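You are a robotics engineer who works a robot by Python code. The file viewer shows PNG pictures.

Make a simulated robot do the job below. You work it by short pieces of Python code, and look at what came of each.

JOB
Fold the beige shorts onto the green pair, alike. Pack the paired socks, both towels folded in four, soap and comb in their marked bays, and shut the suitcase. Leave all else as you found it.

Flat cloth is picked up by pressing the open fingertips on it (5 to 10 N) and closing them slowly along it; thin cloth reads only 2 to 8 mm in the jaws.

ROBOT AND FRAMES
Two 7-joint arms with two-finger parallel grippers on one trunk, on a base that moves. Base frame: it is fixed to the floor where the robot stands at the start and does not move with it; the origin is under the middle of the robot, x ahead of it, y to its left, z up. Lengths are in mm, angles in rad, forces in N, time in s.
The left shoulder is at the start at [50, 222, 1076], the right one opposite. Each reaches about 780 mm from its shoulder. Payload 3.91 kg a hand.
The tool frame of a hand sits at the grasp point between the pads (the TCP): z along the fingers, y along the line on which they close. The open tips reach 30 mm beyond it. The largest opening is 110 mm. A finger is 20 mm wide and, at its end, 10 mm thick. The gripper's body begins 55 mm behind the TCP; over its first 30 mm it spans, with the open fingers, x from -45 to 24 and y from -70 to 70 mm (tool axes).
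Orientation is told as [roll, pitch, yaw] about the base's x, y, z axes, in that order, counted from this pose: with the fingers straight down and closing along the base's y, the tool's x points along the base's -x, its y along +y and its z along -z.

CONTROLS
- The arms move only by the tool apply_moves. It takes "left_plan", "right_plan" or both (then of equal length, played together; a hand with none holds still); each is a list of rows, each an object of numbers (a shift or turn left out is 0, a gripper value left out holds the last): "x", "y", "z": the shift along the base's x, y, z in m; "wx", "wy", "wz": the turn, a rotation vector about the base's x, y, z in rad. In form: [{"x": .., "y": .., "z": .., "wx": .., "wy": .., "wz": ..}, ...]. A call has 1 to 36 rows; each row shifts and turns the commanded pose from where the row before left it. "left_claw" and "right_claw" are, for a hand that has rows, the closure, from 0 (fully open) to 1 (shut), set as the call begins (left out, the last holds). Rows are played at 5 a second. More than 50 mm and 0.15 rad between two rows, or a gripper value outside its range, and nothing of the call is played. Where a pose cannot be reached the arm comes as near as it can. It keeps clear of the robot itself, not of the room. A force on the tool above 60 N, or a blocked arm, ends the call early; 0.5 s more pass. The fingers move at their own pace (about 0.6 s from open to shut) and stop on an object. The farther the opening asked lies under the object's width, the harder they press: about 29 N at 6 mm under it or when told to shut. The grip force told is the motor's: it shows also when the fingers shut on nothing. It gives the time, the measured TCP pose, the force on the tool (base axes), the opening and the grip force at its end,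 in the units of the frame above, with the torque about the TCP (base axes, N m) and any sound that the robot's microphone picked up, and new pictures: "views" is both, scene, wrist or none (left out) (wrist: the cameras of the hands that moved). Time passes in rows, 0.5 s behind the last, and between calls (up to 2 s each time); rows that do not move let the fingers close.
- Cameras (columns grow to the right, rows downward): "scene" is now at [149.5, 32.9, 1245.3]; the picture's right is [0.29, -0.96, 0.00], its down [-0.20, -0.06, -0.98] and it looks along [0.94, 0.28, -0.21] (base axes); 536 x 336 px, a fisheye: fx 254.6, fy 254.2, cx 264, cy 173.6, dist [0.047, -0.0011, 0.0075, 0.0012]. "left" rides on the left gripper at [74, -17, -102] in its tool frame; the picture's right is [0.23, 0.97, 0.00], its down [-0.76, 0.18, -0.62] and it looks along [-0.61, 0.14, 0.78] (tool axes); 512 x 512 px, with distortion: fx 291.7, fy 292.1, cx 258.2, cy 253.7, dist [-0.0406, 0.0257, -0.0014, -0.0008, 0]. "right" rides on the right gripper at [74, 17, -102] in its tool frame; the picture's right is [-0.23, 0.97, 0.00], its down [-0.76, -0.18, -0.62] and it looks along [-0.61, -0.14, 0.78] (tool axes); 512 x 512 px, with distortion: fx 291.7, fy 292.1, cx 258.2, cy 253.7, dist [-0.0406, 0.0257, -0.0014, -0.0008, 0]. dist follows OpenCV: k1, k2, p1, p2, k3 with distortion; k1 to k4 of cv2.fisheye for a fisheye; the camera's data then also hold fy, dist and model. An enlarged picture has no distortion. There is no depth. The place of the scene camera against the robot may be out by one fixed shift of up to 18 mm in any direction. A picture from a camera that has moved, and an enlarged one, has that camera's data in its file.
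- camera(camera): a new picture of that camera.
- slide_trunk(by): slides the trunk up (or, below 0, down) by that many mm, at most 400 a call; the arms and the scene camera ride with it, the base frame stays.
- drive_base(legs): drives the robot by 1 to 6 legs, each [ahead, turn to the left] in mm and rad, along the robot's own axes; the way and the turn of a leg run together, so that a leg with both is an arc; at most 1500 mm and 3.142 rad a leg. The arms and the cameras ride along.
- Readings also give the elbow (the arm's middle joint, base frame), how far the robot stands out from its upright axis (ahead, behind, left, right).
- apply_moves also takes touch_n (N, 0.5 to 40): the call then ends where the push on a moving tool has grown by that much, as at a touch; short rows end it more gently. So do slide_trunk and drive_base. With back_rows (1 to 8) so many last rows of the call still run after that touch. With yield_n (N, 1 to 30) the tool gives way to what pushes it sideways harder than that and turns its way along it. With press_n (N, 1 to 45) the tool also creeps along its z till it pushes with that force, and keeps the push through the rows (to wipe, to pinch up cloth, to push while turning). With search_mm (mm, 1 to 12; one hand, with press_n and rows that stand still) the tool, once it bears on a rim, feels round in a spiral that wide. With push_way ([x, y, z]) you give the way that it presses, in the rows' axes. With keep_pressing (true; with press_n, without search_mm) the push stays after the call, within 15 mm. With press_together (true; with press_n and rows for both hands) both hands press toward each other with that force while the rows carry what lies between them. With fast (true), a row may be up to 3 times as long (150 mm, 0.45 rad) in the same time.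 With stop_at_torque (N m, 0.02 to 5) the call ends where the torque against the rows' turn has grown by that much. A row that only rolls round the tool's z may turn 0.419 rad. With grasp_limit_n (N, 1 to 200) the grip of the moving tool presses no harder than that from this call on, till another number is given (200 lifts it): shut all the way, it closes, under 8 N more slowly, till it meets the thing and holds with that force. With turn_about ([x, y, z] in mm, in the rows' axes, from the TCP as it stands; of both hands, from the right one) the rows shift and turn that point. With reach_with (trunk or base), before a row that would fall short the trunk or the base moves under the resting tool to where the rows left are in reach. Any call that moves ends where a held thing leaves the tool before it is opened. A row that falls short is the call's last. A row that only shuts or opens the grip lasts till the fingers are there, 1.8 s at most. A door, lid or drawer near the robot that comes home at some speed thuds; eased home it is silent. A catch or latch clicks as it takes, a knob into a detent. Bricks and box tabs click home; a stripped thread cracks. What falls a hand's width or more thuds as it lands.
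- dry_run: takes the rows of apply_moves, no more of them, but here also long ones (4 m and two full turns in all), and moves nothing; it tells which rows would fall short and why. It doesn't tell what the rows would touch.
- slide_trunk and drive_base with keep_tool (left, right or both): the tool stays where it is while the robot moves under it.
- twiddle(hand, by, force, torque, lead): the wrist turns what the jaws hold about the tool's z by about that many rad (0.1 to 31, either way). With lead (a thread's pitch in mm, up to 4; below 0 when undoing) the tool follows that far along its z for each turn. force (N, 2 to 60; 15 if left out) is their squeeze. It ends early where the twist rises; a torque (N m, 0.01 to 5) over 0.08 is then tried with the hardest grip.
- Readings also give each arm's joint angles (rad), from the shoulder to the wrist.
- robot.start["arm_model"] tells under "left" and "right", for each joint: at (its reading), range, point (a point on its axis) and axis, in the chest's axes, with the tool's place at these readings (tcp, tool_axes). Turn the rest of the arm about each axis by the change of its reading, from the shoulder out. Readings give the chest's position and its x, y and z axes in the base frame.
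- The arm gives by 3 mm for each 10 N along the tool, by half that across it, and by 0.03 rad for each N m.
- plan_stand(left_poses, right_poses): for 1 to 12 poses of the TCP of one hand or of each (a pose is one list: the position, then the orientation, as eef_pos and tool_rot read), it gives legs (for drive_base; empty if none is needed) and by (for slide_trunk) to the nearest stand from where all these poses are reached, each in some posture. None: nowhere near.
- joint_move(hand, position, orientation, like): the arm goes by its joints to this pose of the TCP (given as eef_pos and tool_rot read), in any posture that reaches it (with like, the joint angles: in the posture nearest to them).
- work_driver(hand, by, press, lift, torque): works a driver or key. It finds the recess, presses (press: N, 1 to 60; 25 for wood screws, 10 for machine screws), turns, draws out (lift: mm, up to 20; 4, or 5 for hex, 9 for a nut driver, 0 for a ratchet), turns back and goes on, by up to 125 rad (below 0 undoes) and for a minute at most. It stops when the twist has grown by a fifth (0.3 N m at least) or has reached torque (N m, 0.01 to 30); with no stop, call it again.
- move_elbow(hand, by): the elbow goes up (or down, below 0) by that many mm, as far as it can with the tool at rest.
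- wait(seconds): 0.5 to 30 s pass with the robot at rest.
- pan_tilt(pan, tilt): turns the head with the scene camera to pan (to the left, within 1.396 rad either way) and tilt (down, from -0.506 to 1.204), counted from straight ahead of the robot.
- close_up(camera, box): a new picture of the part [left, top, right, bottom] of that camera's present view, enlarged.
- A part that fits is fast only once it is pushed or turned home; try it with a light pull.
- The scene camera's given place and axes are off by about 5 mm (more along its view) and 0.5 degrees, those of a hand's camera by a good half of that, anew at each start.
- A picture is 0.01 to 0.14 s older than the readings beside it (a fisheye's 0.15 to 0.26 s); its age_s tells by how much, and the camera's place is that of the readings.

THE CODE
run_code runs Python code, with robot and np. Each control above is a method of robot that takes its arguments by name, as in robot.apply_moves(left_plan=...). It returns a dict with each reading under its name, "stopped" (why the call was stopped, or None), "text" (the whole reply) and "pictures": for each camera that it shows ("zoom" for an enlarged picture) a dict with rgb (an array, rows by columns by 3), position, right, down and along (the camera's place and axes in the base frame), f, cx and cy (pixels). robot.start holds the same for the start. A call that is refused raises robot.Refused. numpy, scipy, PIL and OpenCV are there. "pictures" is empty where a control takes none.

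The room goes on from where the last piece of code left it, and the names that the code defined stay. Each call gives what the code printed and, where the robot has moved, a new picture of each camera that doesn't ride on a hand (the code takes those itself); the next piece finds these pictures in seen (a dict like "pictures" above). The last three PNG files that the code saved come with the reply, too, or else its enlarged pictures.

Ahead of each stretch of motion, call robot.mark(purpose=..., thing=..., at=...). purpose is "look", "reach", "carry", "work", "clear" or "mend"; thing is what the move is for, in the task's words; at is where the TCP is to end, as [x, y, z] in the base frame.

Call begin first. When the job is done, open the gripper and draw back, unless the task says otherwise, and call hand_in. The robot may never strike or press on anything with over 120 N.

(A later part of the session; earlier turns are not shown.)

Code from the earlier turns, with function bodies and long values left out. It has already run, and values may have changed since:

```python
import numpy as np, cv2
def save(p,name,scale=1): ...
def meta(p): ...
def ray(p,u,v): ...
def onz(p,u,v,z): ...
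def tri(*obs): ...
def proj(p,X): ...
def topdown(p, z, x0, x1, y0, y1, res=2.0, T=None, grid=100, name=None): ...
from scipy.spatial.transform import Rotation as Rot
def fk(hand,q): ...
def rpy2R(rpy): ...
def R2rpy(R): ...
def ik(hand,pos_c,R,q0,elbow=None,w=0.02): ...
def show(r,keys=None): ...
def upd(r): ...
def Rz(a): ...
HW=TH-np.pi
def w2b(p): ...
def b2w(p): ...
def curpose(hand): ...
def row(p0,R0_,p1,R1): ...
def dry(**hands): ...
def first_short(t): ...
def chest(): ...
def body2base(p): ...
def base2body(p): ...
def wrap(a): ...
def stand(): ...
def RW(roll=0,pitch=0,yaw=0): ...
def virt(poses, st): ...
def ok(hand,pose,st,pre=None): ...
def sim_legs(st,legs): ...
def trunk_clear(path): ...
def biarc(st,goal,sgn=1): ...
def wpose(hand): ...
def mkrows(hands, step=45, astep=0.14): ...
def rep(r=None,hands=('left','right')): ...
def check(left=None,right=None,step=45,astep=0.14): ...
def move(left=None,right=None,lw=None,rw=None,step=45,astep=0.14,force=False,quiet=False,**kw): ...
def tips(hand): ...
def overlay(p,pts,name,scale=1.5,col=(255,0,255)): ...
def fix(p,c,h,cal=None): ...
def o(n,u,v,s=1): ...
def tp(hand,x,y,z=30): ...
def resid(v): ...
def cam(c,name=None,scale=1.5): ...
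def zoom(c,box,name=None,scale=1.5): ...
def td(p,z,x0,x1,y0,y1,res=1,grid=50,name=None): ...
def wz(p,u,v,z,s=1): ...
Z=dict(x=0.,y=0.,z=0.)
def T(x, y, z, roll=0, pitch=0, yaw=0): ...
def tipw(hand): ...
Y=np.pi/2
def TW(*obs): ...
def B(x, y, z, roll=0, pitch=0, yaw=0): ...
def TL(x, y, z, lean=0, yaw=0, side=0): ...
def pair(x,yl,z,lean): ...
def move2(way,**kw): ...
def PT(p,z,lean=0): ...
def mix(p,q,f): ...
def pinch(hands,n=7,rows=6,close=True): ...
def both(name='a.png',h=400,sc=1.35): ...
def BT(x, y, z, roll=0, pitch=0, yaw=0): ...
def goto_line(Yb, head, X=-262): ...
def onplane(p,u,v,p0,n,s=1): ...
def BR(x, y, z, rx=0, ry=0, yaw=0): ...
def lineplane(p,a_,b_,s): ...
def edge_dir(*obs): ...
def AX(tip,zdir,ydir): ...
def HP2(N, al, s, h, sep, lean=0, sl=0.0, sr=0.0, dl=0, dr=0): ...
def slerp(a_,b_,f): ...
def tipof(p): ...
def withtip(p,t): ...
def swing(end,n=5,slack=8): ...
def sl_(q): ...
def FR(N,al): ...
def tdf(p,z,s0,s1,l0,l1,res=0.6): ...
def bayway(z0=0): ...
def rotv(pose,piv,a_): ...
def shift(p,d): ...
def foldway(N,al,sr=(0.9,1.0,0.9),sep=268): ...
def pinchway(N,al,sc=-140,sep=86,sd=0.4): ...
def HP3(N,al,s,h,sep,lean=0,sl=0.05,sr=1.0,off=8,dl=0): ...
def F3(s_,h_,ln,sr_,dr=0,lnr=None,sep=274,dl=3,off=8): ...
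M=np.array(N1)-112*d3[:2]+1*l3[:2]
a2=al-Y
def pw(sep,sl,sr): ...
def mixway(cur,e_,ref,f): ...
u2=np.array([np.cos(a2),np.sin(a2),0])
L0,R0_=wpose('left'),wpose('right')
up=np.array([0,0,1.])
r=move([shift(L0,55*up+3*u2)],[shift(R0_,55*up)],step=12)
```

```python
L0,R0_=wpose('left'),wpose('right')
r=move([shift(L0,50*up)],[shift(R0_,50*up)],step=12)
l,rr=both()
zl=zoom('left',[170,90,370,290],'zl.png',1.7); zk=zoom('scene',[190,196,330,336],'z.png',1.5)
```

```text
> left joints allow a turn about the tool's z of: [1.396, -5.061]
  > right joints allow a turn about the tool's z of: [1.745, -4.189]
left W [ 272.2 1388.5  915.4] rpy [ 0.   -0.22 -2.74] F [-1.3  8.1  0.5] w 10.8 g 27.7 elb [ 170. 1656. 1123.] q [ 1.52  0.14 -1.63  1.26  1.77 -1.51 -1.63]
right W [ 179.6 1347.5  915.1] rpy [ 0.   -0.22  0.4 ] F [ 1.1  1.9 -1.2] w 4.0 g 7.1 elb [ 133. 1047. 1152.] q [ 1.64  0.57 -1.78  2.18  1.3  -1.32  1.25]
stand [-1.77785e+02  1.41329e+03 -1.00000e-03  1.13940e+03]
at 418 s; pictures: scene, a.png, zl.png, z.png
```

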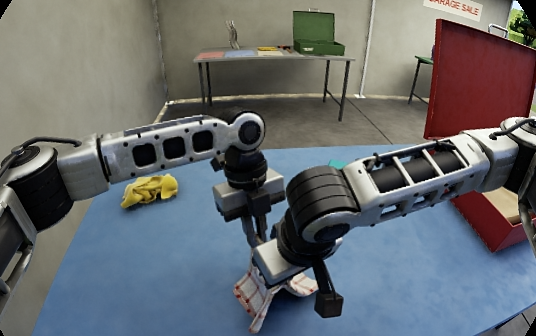

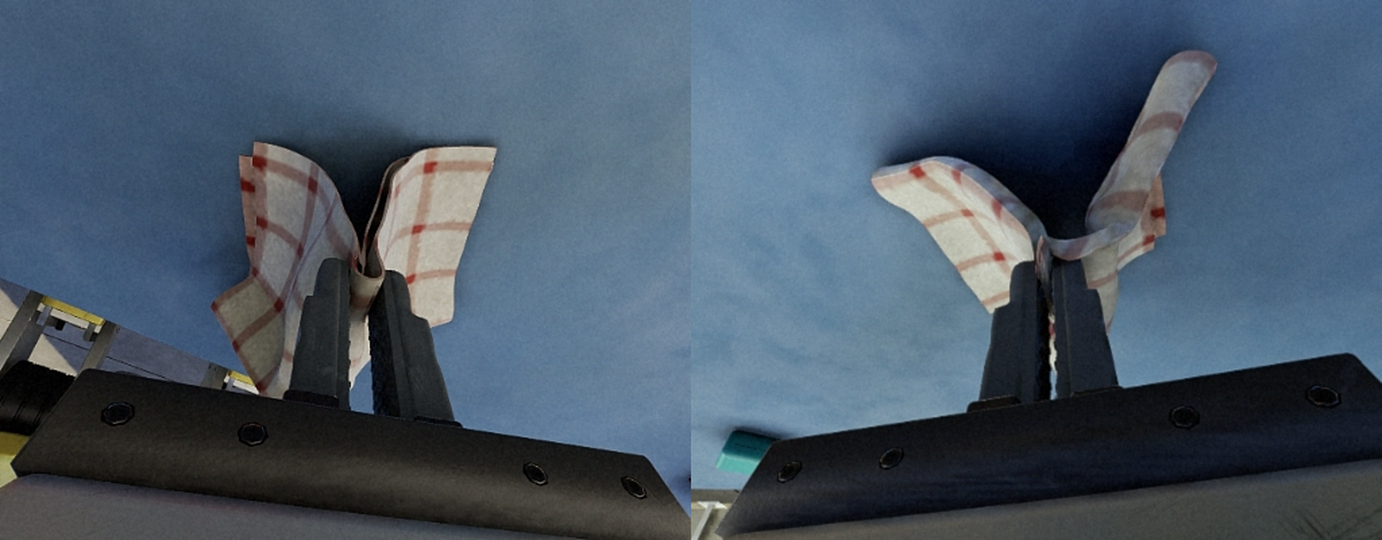

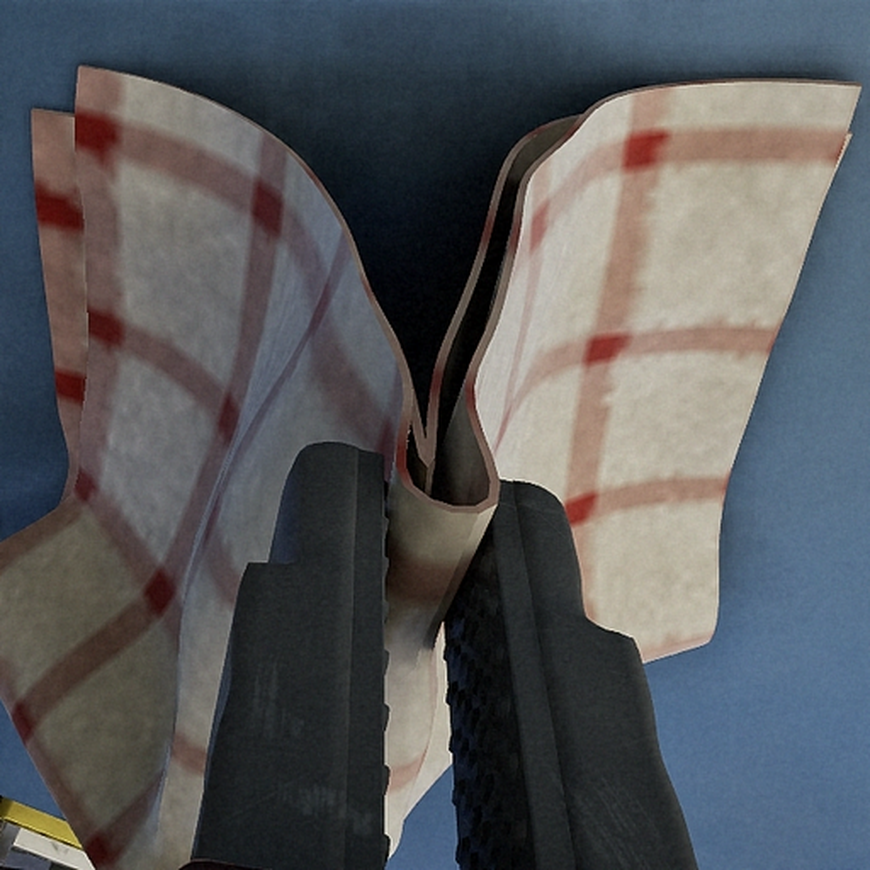

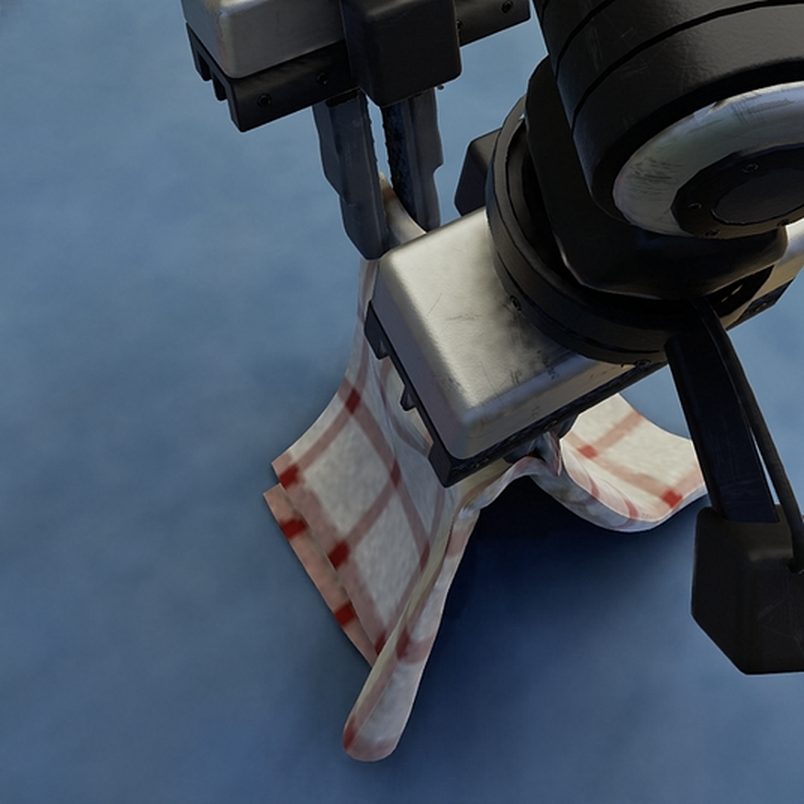

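```python
robot.mark(purpose='carry',thing='checked towel, folded in four, to the TOWELS bay',at=w2b([460,215,840]).tolist())
way=[HP2(M,a2,0,165,89,0,0.22,0.22),HP2((240,1365),-0.75,0,205,89,0.05,0.22,0.22),HP2((270,1365),0,0,255,89,0.15,0.22,0.22)]
r=move2(way,step=16,astep=0.07)
l,rr=both()
zl=zoom('left',[170,90,370,290],'zl.png',1.5); zk=zoom('scene',[225,100,385,260],'z.png',1.7)
```

```text
> left joints allow a turn about the tool's z of: [2.618, -3.84]
  > right joints allow a turn about the tool's z of: [3.491, -2.618]
left W [ 266.4 1415.6 1062. ] rpy [ 0.15 -0.22 -1.61] F [-1.   2.2 -1.1] w 3.1 g 5.8 elb [ 143. 1728. 1222.] q [ 1.88  0.38 -1.6   1.67  1.79 -1.38 -0.29]
right W [ 266.4 1314.7 1062.4] rpy [-0.15 -0.22  1.6 ] F [-1.   4.9  1.4] w 3.7 g 7.5 elb [ 110. 1020. 1193.] q [ 1.8   0.67 -1.49  1.82  1.75 -1.48 -0.42]
stand [-1.776670e+02  1.413368e+03 -1.000000e-03  1.136200e+03]
at 424 s; pictures: scene, a.png, zl.png, z.png
```

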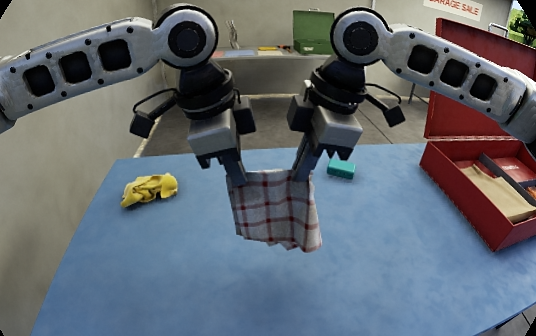

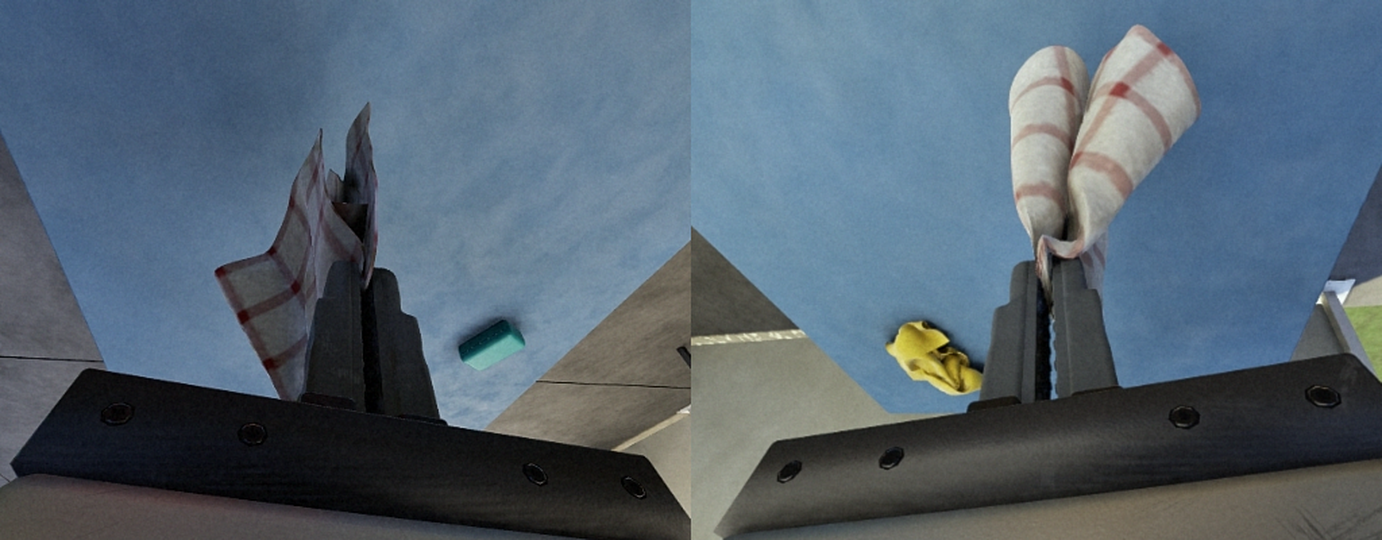

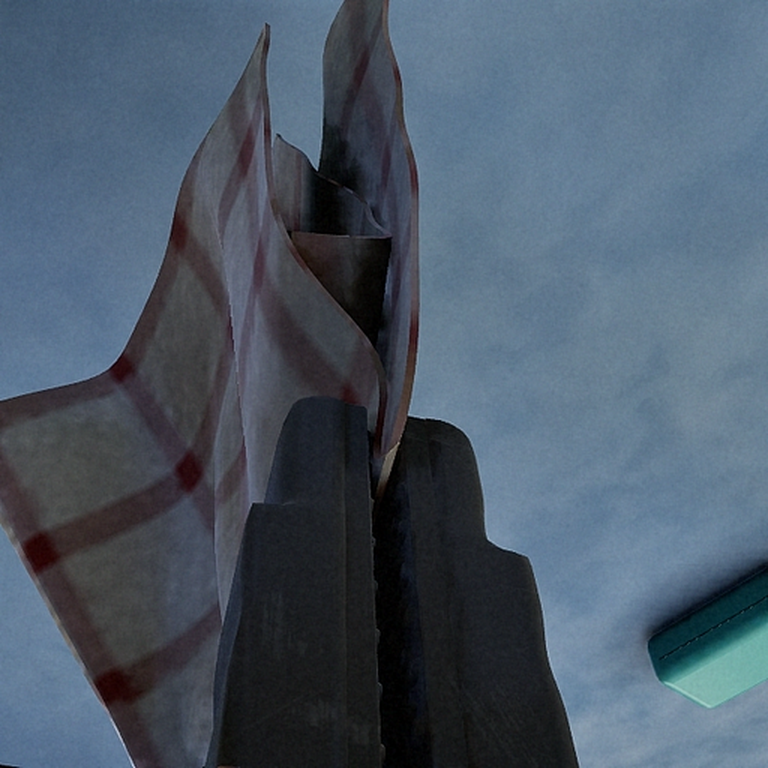

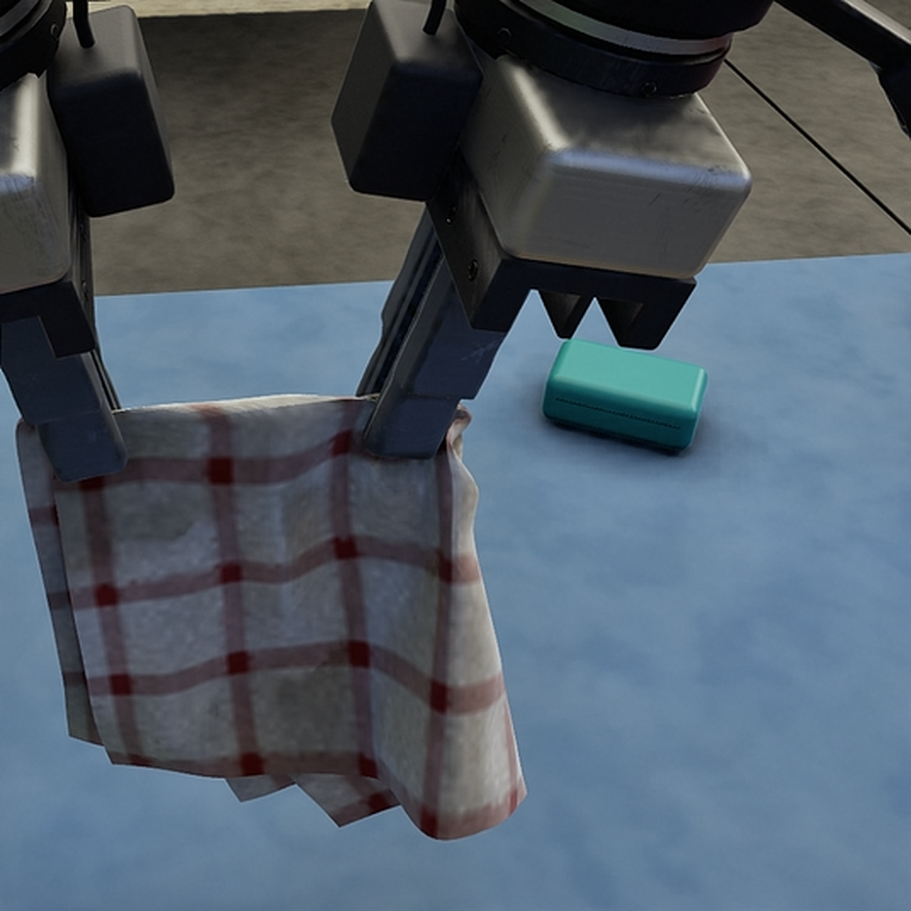

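```python
def rotax(pose,piv,rv):
    Rr_=Rot.from_rotvec(rv).as_matrix(); return (np.array(piv)+Rr_@(pose[0]-np.array(piv)),Rz(HW)@Rr_@Rz(-HW)@pose[1])
base_=HP2((270,1365),0,0,255,89,0.05,0.22,0.22); piv=tipof(base_[1]); shv=np.array([0,-50,40.])
def tilt(phi,f=1): return tuple(shift(rotax(x,piv,[-phi,0,0]),shv*f) for x in base_)
way=[tilt(0.35,0.33),tilt(0.7,0.67),tilt(1.05,1)]
print([np.round(tipof(x)) for x in way[-1]])
robot.mark(purpose='mend',thing='checked towel, its sagged inner ply',at=w2b(way[-1][0][0]).tolist())
r=move2(way,step=20,astep=0.1)
l,rr=both()
zl=zoom('left',[170,90,370,290],'zl.png',1.5); zk=zoom('scene',[245,100,405,260],'z.png',1.7)
```

```text
[array([ 270., 1315.,  997.]), array([ 270., 1270., 1074.])]
  > left joints allow a turn about the tool's z of: [2.269, -4.363]
  > right joints allow a turn about the tool's z of: [3.665, -2.443]
left W [ 268.2 1343.7 1005.9] rpy [ 0.07 -1.27 -1.59] F [2.2 4.3 2. ] w 3.1 g 6.1 elb [ 116. 1775. 1036.] q [ 1.16  0.55 -1.28  1.74  1.98 -0.57 -0.8 ]
right W [ 267.9 1292.5 1093.5] rpy [-0.04  0.83  1.58] F [-2.   6.1  0. ] w 3.7 g 7.3 elb [ 110. 1203. 1315.] q [ 2.25  0.01 -2.2   1.46  1.94 -1.9  -0.54]
stand [-1.77687e+02  1.41327e+03 -1.00000e-03  1.13630e+03]
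at 428 s; pictures: scene, a.png, zl.png, z.png
```

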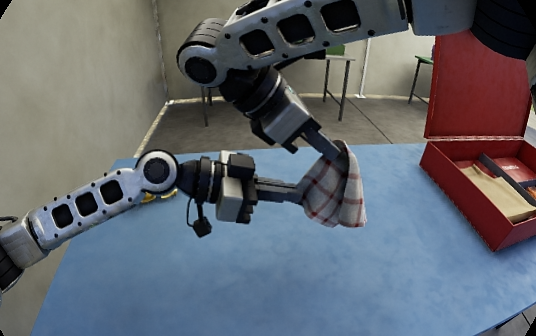

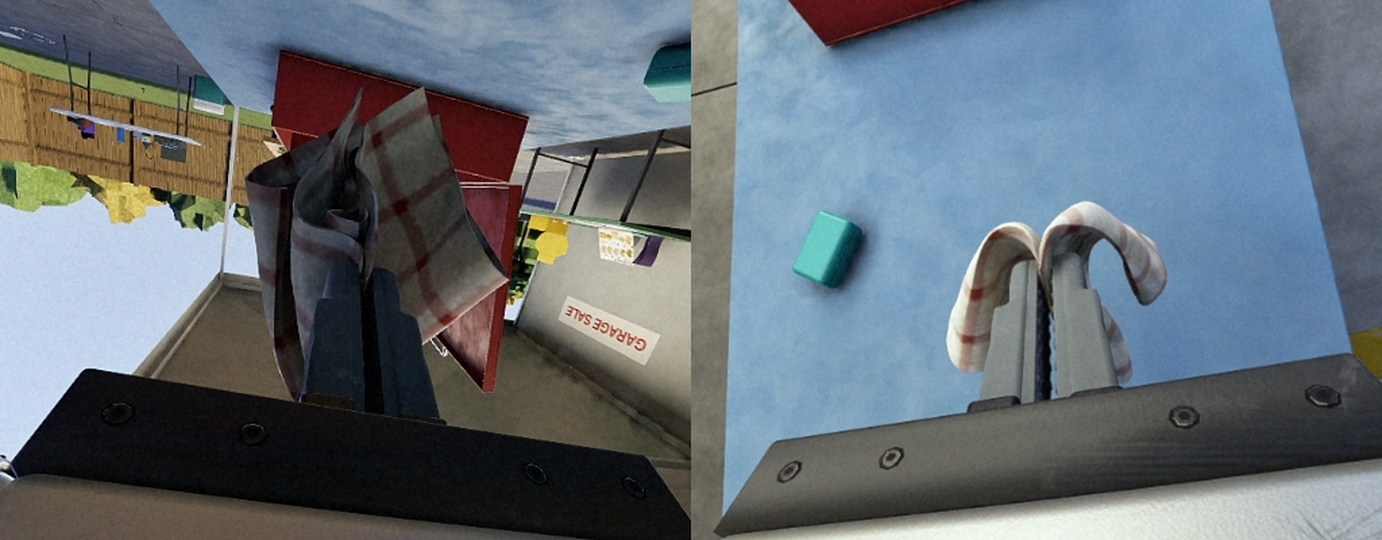

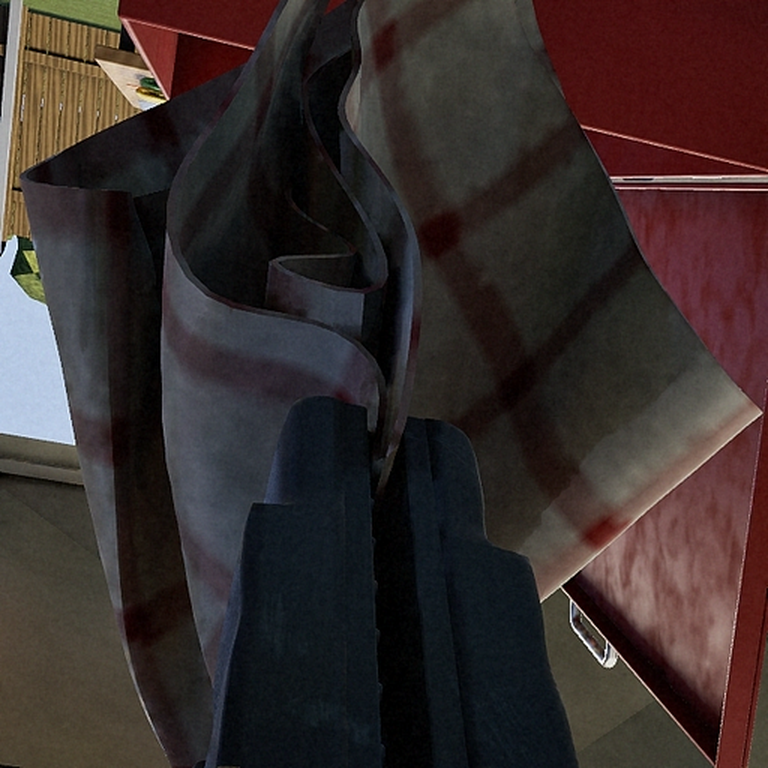

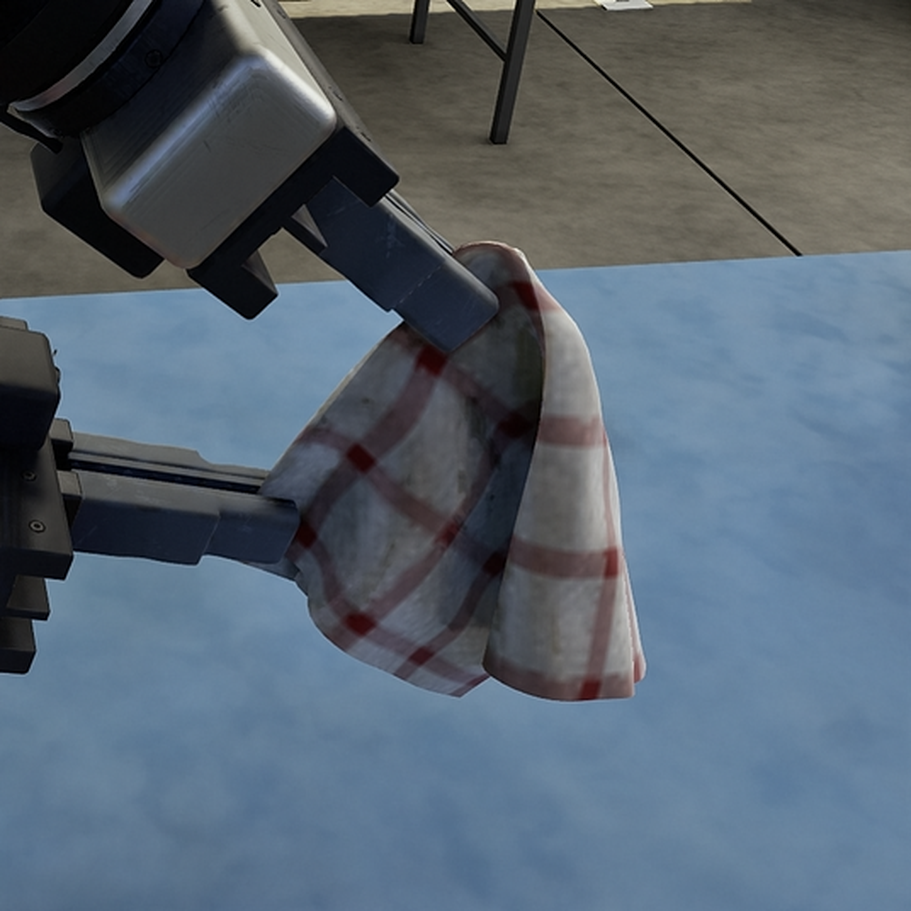

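```python
rep()
zl=zoom('left',[170,50,390,270],'zl.png',1.7); zk=zoom('scene',[275,125,385,245],'z.png',1.6)
def onsphere(p,u,v,s,c,rad):
    o,d=ray(p,(u+.5)/s-.5,(v+.5)/s-.5); oc=o-w2b(np.array(c,float)); b_=oc@d; disc=b_*b_-(oc@oc-rad*rad)
    if disc<0: return None
    return [np.round(b2w(o+t*d),1) for t in (-b_-np.sqrt(disc),-b_+np.sqrt(disc))]
print(tipof(wpose('left')),tipof(wpose('right')),b2w(np.array(zl['position'])))
```

```text
left W [ 268.2 1343.7 1005.9] rpy [ 0.07 -1.27 -1.59] F [2.2 4.3 2. ] w 3.1 g 6.1 elb [ 116. 1775. 1036.] q [ 1.16  0.55 -1.28  1.74  1.98 -0.57 -0.8 ]
right W [ 267.9 1292.5 1093.5] rpy [-0.04  0.83  1.58] F [-2.   6.1  0. ] w 3.7 g 7.3 elb [ 110. 1203. 1315.] q [ 2.25  0.01 -2.2   1.46  1.94 -1.9  -0.54]
stand [-1.77687e+02  1.41327e+03 -1.00000e-03  1.13630e+03]
[ 269.74206584 1315.10680489  996.94639555] [ 269.41887834 1270.34495028 1073.36021705] [ 240.55375756 1462.18316606  965.17984404]
at 429 s; pictures: zl.png, z.png
```

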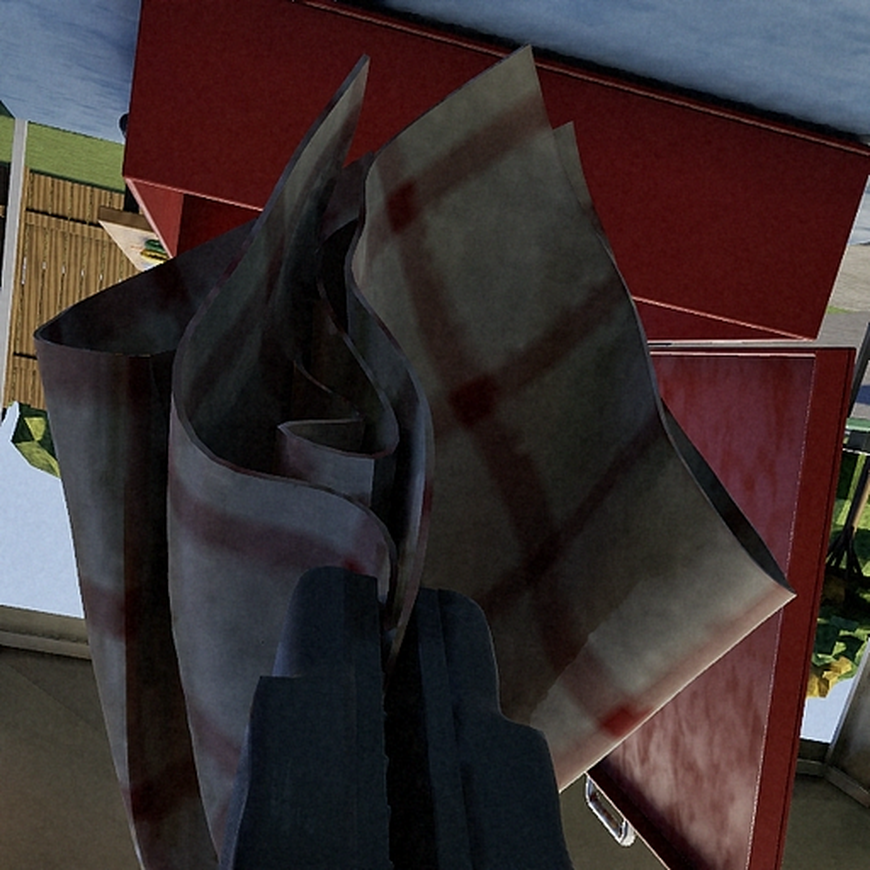

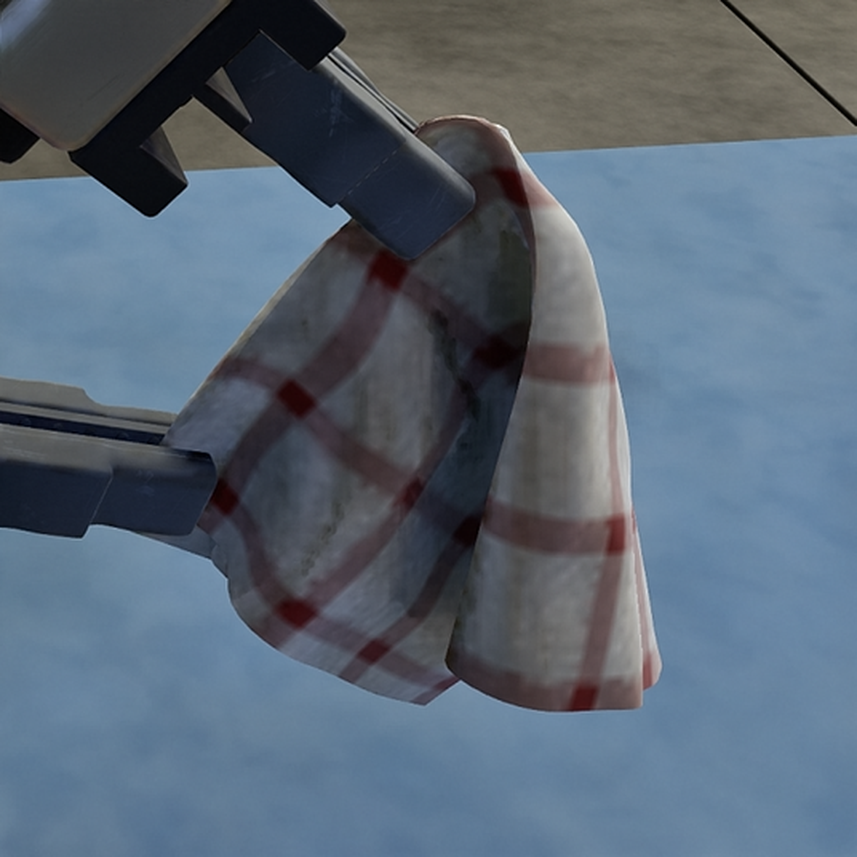

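```python
r=upd(robot.apply_moves(left_plan=[Z]*4,left_claw=1-46/110)); rep(r)
zl=zoom('left',[150,50,390,290],'zl.png',1.7); zk=zoom('scene',[275,125,385,245],'z.png',1.6)
```

```text
> left joints allow a turn about the tool's z of: [2.269, -4.363]
left W [ 268.  1343.6 1006.2] rpy [ 0.07 -1.27 -1.58] F [1.8 6.  1.5] w 45.6 g 0.1 elb [ 116. 1775. 1036.] q [ 1.16  0.55 -1.28  1.74  1.98 -0.57 -0.8 ]
right W [ 268.  1292.3 1093.8] rpy [-0.04  0.83  1.58] F [-1.6  4.9  2.2] w 3.7 g 7.2 elb [ 110. 1203. 1315.] q [ 2.25  0.01 -2.19  1.46  1.94 -1.9  -0.54]
stand [-1.77687e+02  1.41327e+03 -1.00000e-03  1.13620e+03]
at 431 s; pictures: scene, zl.png, z.png
```

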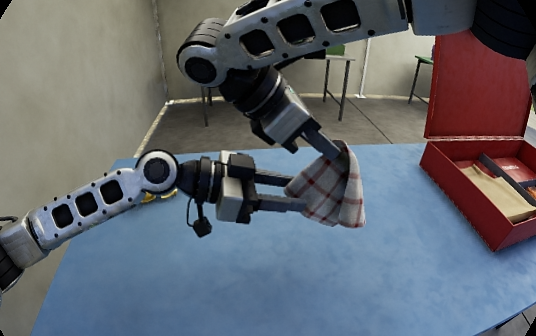

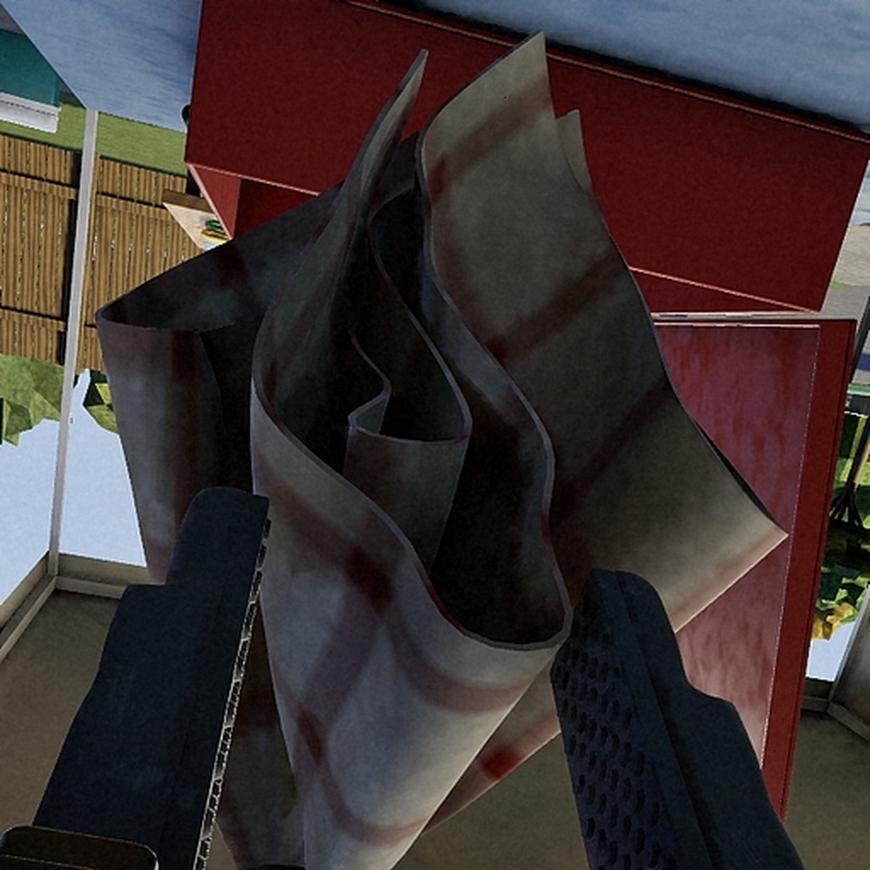

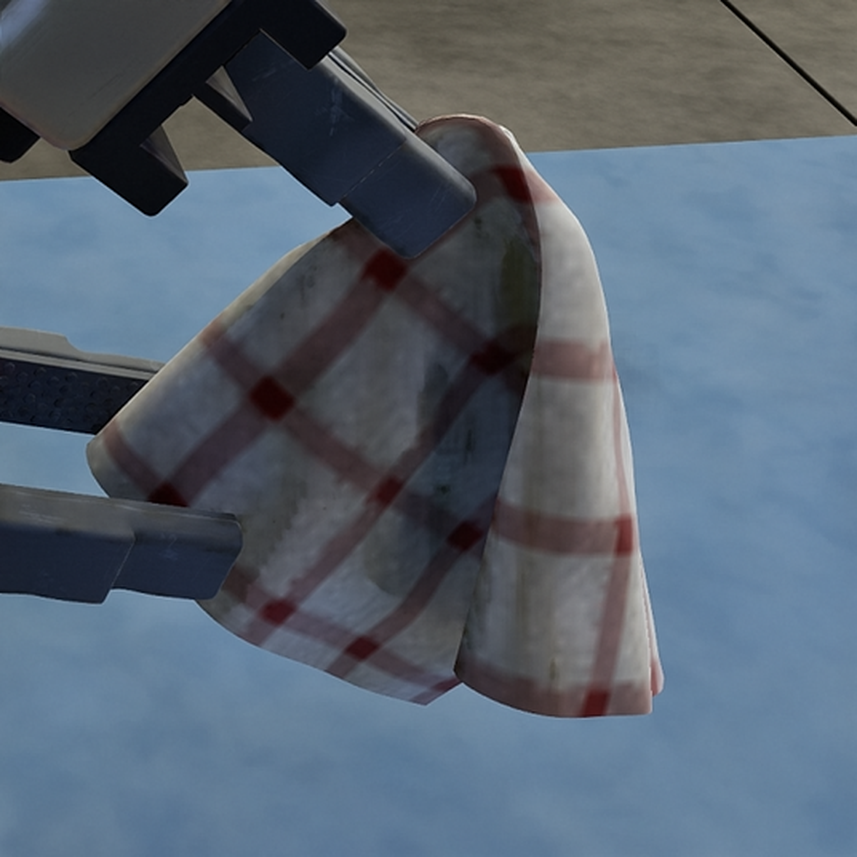

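```python
robot.mark(purpose='mend',thing='checked towel, a corner for refolding',at=w2b([260,1420,1040]).tolist())
r=upd(robot.slide_trunk(by=100))
R1=shift(tilt(0.5,1)[1],np.array([0,0,100.])); L1=T(255,1410,262,0,-1.5,-Y)
L0=wpose('left')
Lp=[shift(L0,np.array([0,62,8.])),L1]; Rp=[wpose('right'),R1]
r=move(Lp,Rp,lw=32,step=30,astep=0.12)
zl=zoom('left',[150,70,390,310],'zl.png',1.7); zk=zoom('scene',[255,120,385,250],'z.png',1.6); rr=cam('right','r.png',1.4)
```

```text
> left joints allow a turn about the tool's z of: [1.745, -4.712]
  > right joints allow a turn about the tool's z of: [3.84, -2.443]
left W [ 255.3 1440.5 1043.4] rpy [-0.   -1.5  -1.57] F [2.1 3.7 0.2] w 31.6 g 0.1 elb [  33. 1815. 1058.] q [ 0.69  0.7  -0.94  1.67  2.39 -0.83 -1.46]
right W [ 268.3 1279.3 1204. ] rpy [-0.05  0.27  1.58] F [-0.5  4.3  2.6] w 3.7 g 7.0 elb [  93. 1096. 1412.] q [ 2.28  0.38 -2.03  1.59  2.04 -1.65 -0.57]
stand [-1.775290e+02  1.413545e+03 -1.000000e-03  1.235000e+03]
at 436 s; pictures: scene, zl.png, z.png, r.png
```

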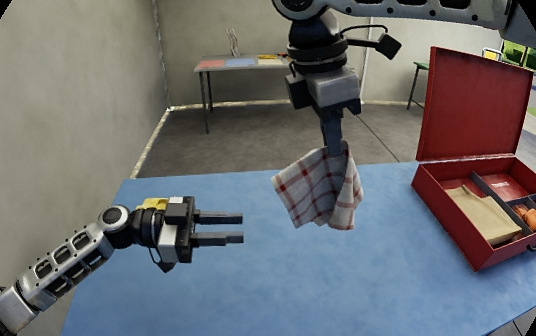

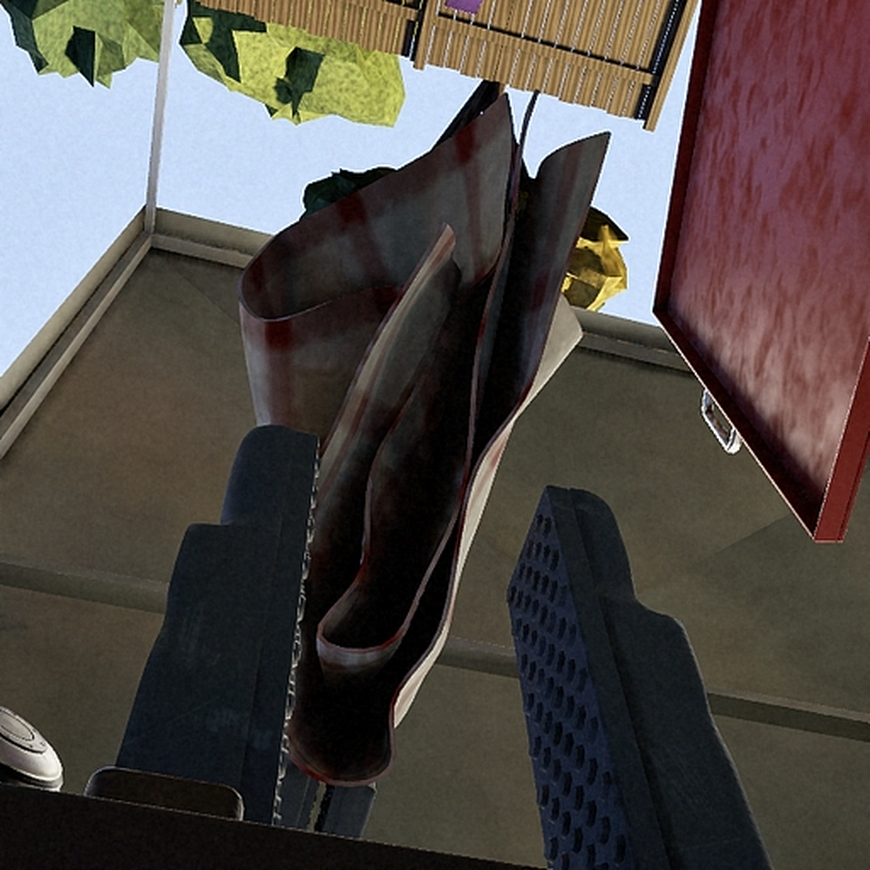

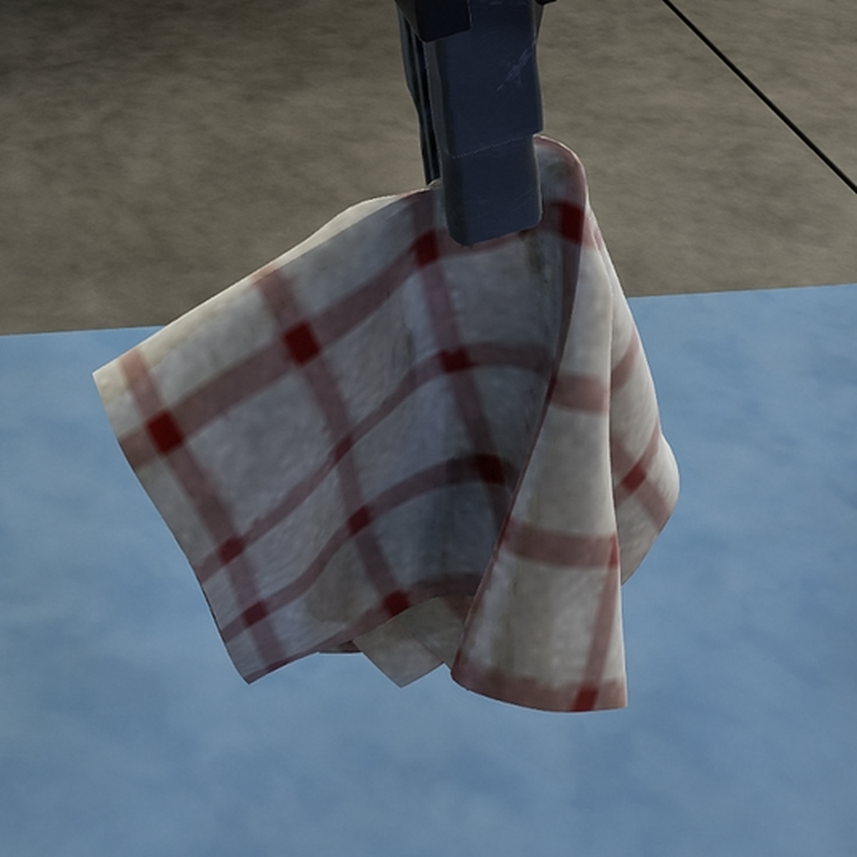

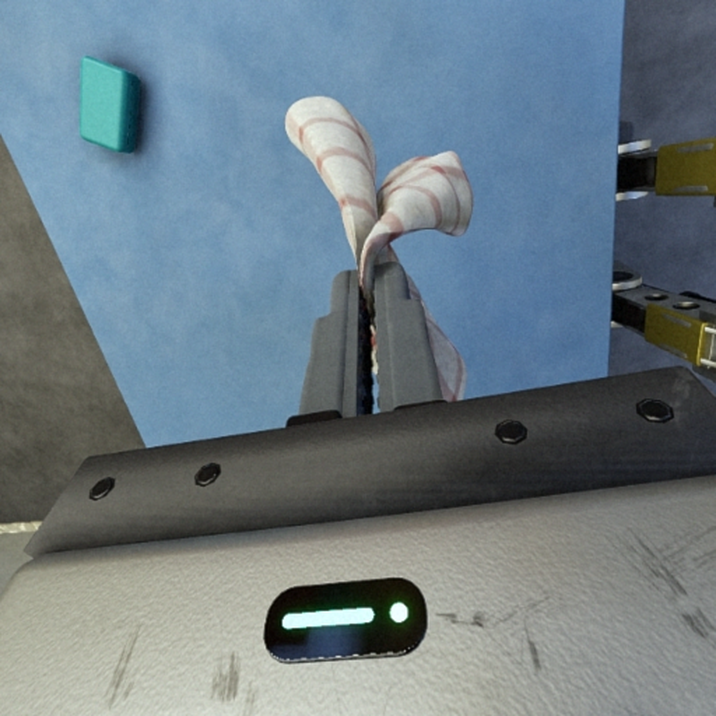

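```python
Ao,e_=TW((zl,345,782,1.7),(zk,93,375,1.6)); print('outer apex',Ao,e_)
Dn,e_=TW((zl,447,226,1.7),(zk,249,684,1.6)); print('near outer corner',Dn,e_)
for nme,uv in [('near inner',(505,95)),('far inner',(532,92)),('far outer',(609,132))]:
    print(nme,TW((zl,*uv,1.7),(zk,401,686,1.6)),TW((zl,*uv,1.7),(zk,330,653,1.6)))
tr=tipof(wpose('right')); top=tr-22*(Rz(-HW)@wpose('right')[1][:,2]); print('top',top,np.linalg.norm(Ao-top))
print('inner apex',onsphere(zl,352,650,1.7,top,np.linalg.norm(Ao-top)))
print('near crease end',TW((zl,245,300,1.7),(zk,452,672,1.6)))
```

```text
outer apex [ 261.9 1360.7 1138.7] [2.1, 2.1]
near outer corner [ 260.  1314.3 1022.2] [2.5, 2.5]
near inner (array([ 272.1, 1262.5, 1000.3]), [2.9, 2.9]) (array([ 275.3, 1282.4, 1003.5]), [10.2, 10.2])
far inner (array([ 277. , 1261.2,  997.3]), [1.1, 1.1]) (array([ 279.9, 1281.2, 1000.6]), [8.6, 8.6])
far outer (array([ 290.3, 1260.7,  995.8]), [8.5, 8.5]) (array([ 292.8, 1280.3,  999. ]), [0.2, 0.2])
top [ 268.7075522  1277.1320891  1196.30693471] 101.72756473317966
inner apex [array([ 257.4, 1337.1, 1114.9]), array([ 276. , 1178.4, 1219.7])]
near crease end (array([ 220.9, 1271.8, 1061.3]), [5.9, 5.9])
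at 436 s; pictures: none, as the robot has not moved
```

```python
e1=edge_dir((zl,(447,226),(457,262),1.7),(zk,(249,684),(330,645),1.6)); e1=e1*np.sign(-e1[1])
e2=edge_dir((zl,(447,226),(400,297),1.7),(zk,(249,684),(215,620),1.6)); e2=e2*np.sign(e2[2]); print(e1,e2,e1@e2)
e1=np.array([0.10,-0.92,0.38]); e1/=np.linalg.norm(e1); e2=np.array([-0.22,0.35,0.91]); e2-=e1*(e1@e2); e2/=np.linalg.norm(e2); nn=-np.cross(e1,e2); print(nn)
P0=Dn.copy(); G=P0+23*e1+10*e2-3*nn
Lp=[AX(G-62*e1,e1,nn)]
print(check(Lp+[AX(G,e1,nn)],None))
r=move(Lp,None,lw=23,step=25,astep=0.12)
zl=zoom('left',[160,90,380,310],'zl.png',1.7); zk=zoom('scene',[245,150,365,270],'z.png',1.6)
```

```text
[ 0.19 -0.93  0.32] [-0.39  0.29  0.87] -0.06539999999999999
[0.97029899 0.17461782 0.16741708]
every row is in reach
  > left joints allow a turn about the tool's z of: [1.047, -5.236]
left W [ 247.5 1380.4 1004.3] rpy [ 2.73 -1.14  2.13] F [ 2.   2.3 -0.6] w 22.6 g 0.0 elb [ -21. 1695.  963.] q [ 0.32  0.24 -0.62  1.39  2.45 -1.   -2.08]
stand [-1.776670e+02  1.413368e+03 -1.000000e-03  1.235300e+03]
at 438 s; pictures: scene, zl.png, z.png
```

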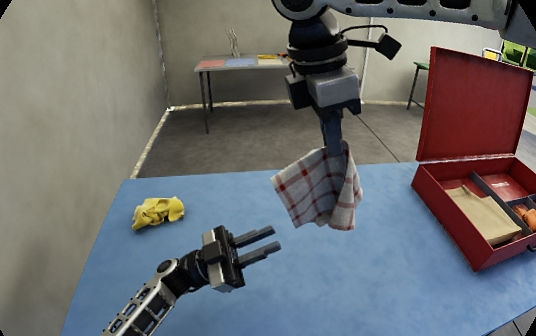

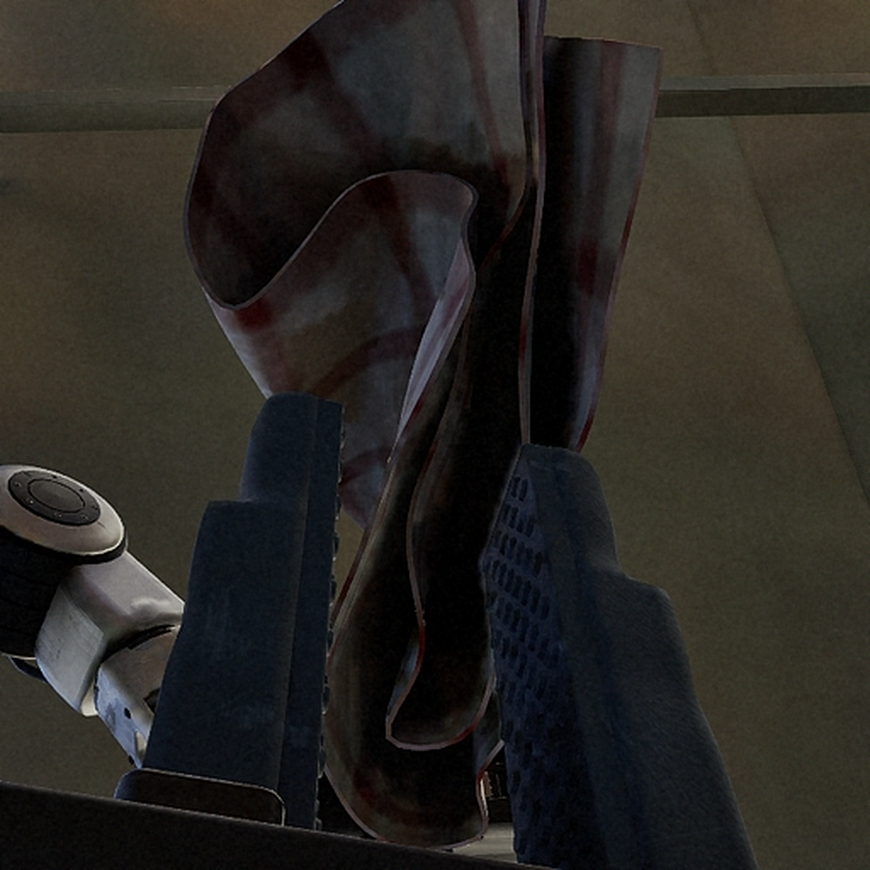

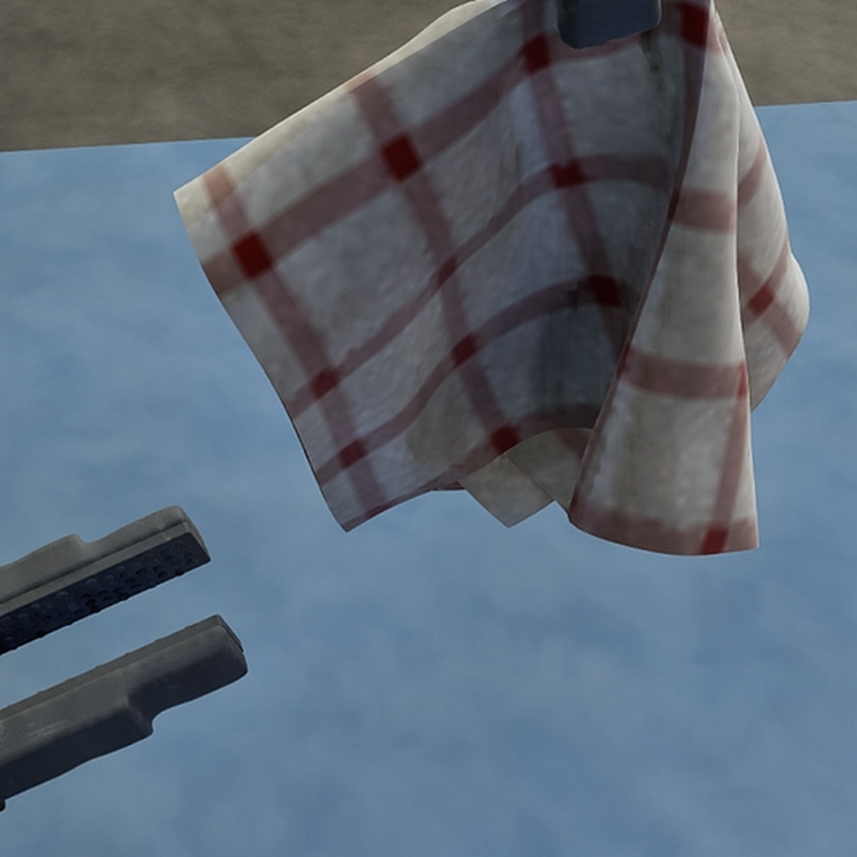

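```python
Pn,err=TW((zl,470,277,1.7),(zk,346,531,1.6)); print(Pn,err,P0)
if np.linalg.norm(Pn-P0)<10:
    G=Pn+22*e1+10*e2-2*nn
    r=move([AX(G-30*e1,e1,nn),AX(G,e1,nn)],None,step=16,quiet=True)
    zl0=zoom('left',[160,110,380,330],'zl0.png',1.4)
    r=upd(robot.apply_moves(left_plan=[Z]*3,left_claw=1,grasp_limit_n=200)); rep(r,['left'])
    zl=zoom('left',[160,110,380,330],'zl.png',1.4); zk=zoom('scene',[245,150,365,270],'z.png',1.3)
```

```text
[ 262.3 1312.3 1020.3] [1.2, 1.2] [ 260.  1314.3 1022.2]
  > left joints allow a turn about the tool's z of: [1.047, -5.236]
left W [ 257.2 1322.9 1026. ] rpy [ 2.72 -1.15  2.14] F [3.3 3.2 0. ] w 1.9 g 28.9 elb [  -2. 1659.  966.] q [ 0.38  0.12 -0.66  1.36  2.37 -0.9  -2.04]
stand [-1.77687e+02  1.41327e+03 -1.00000e-03  1.23520e+03]
at 441 s; pictures: scene, zl0.png, zl.png, z.png
```

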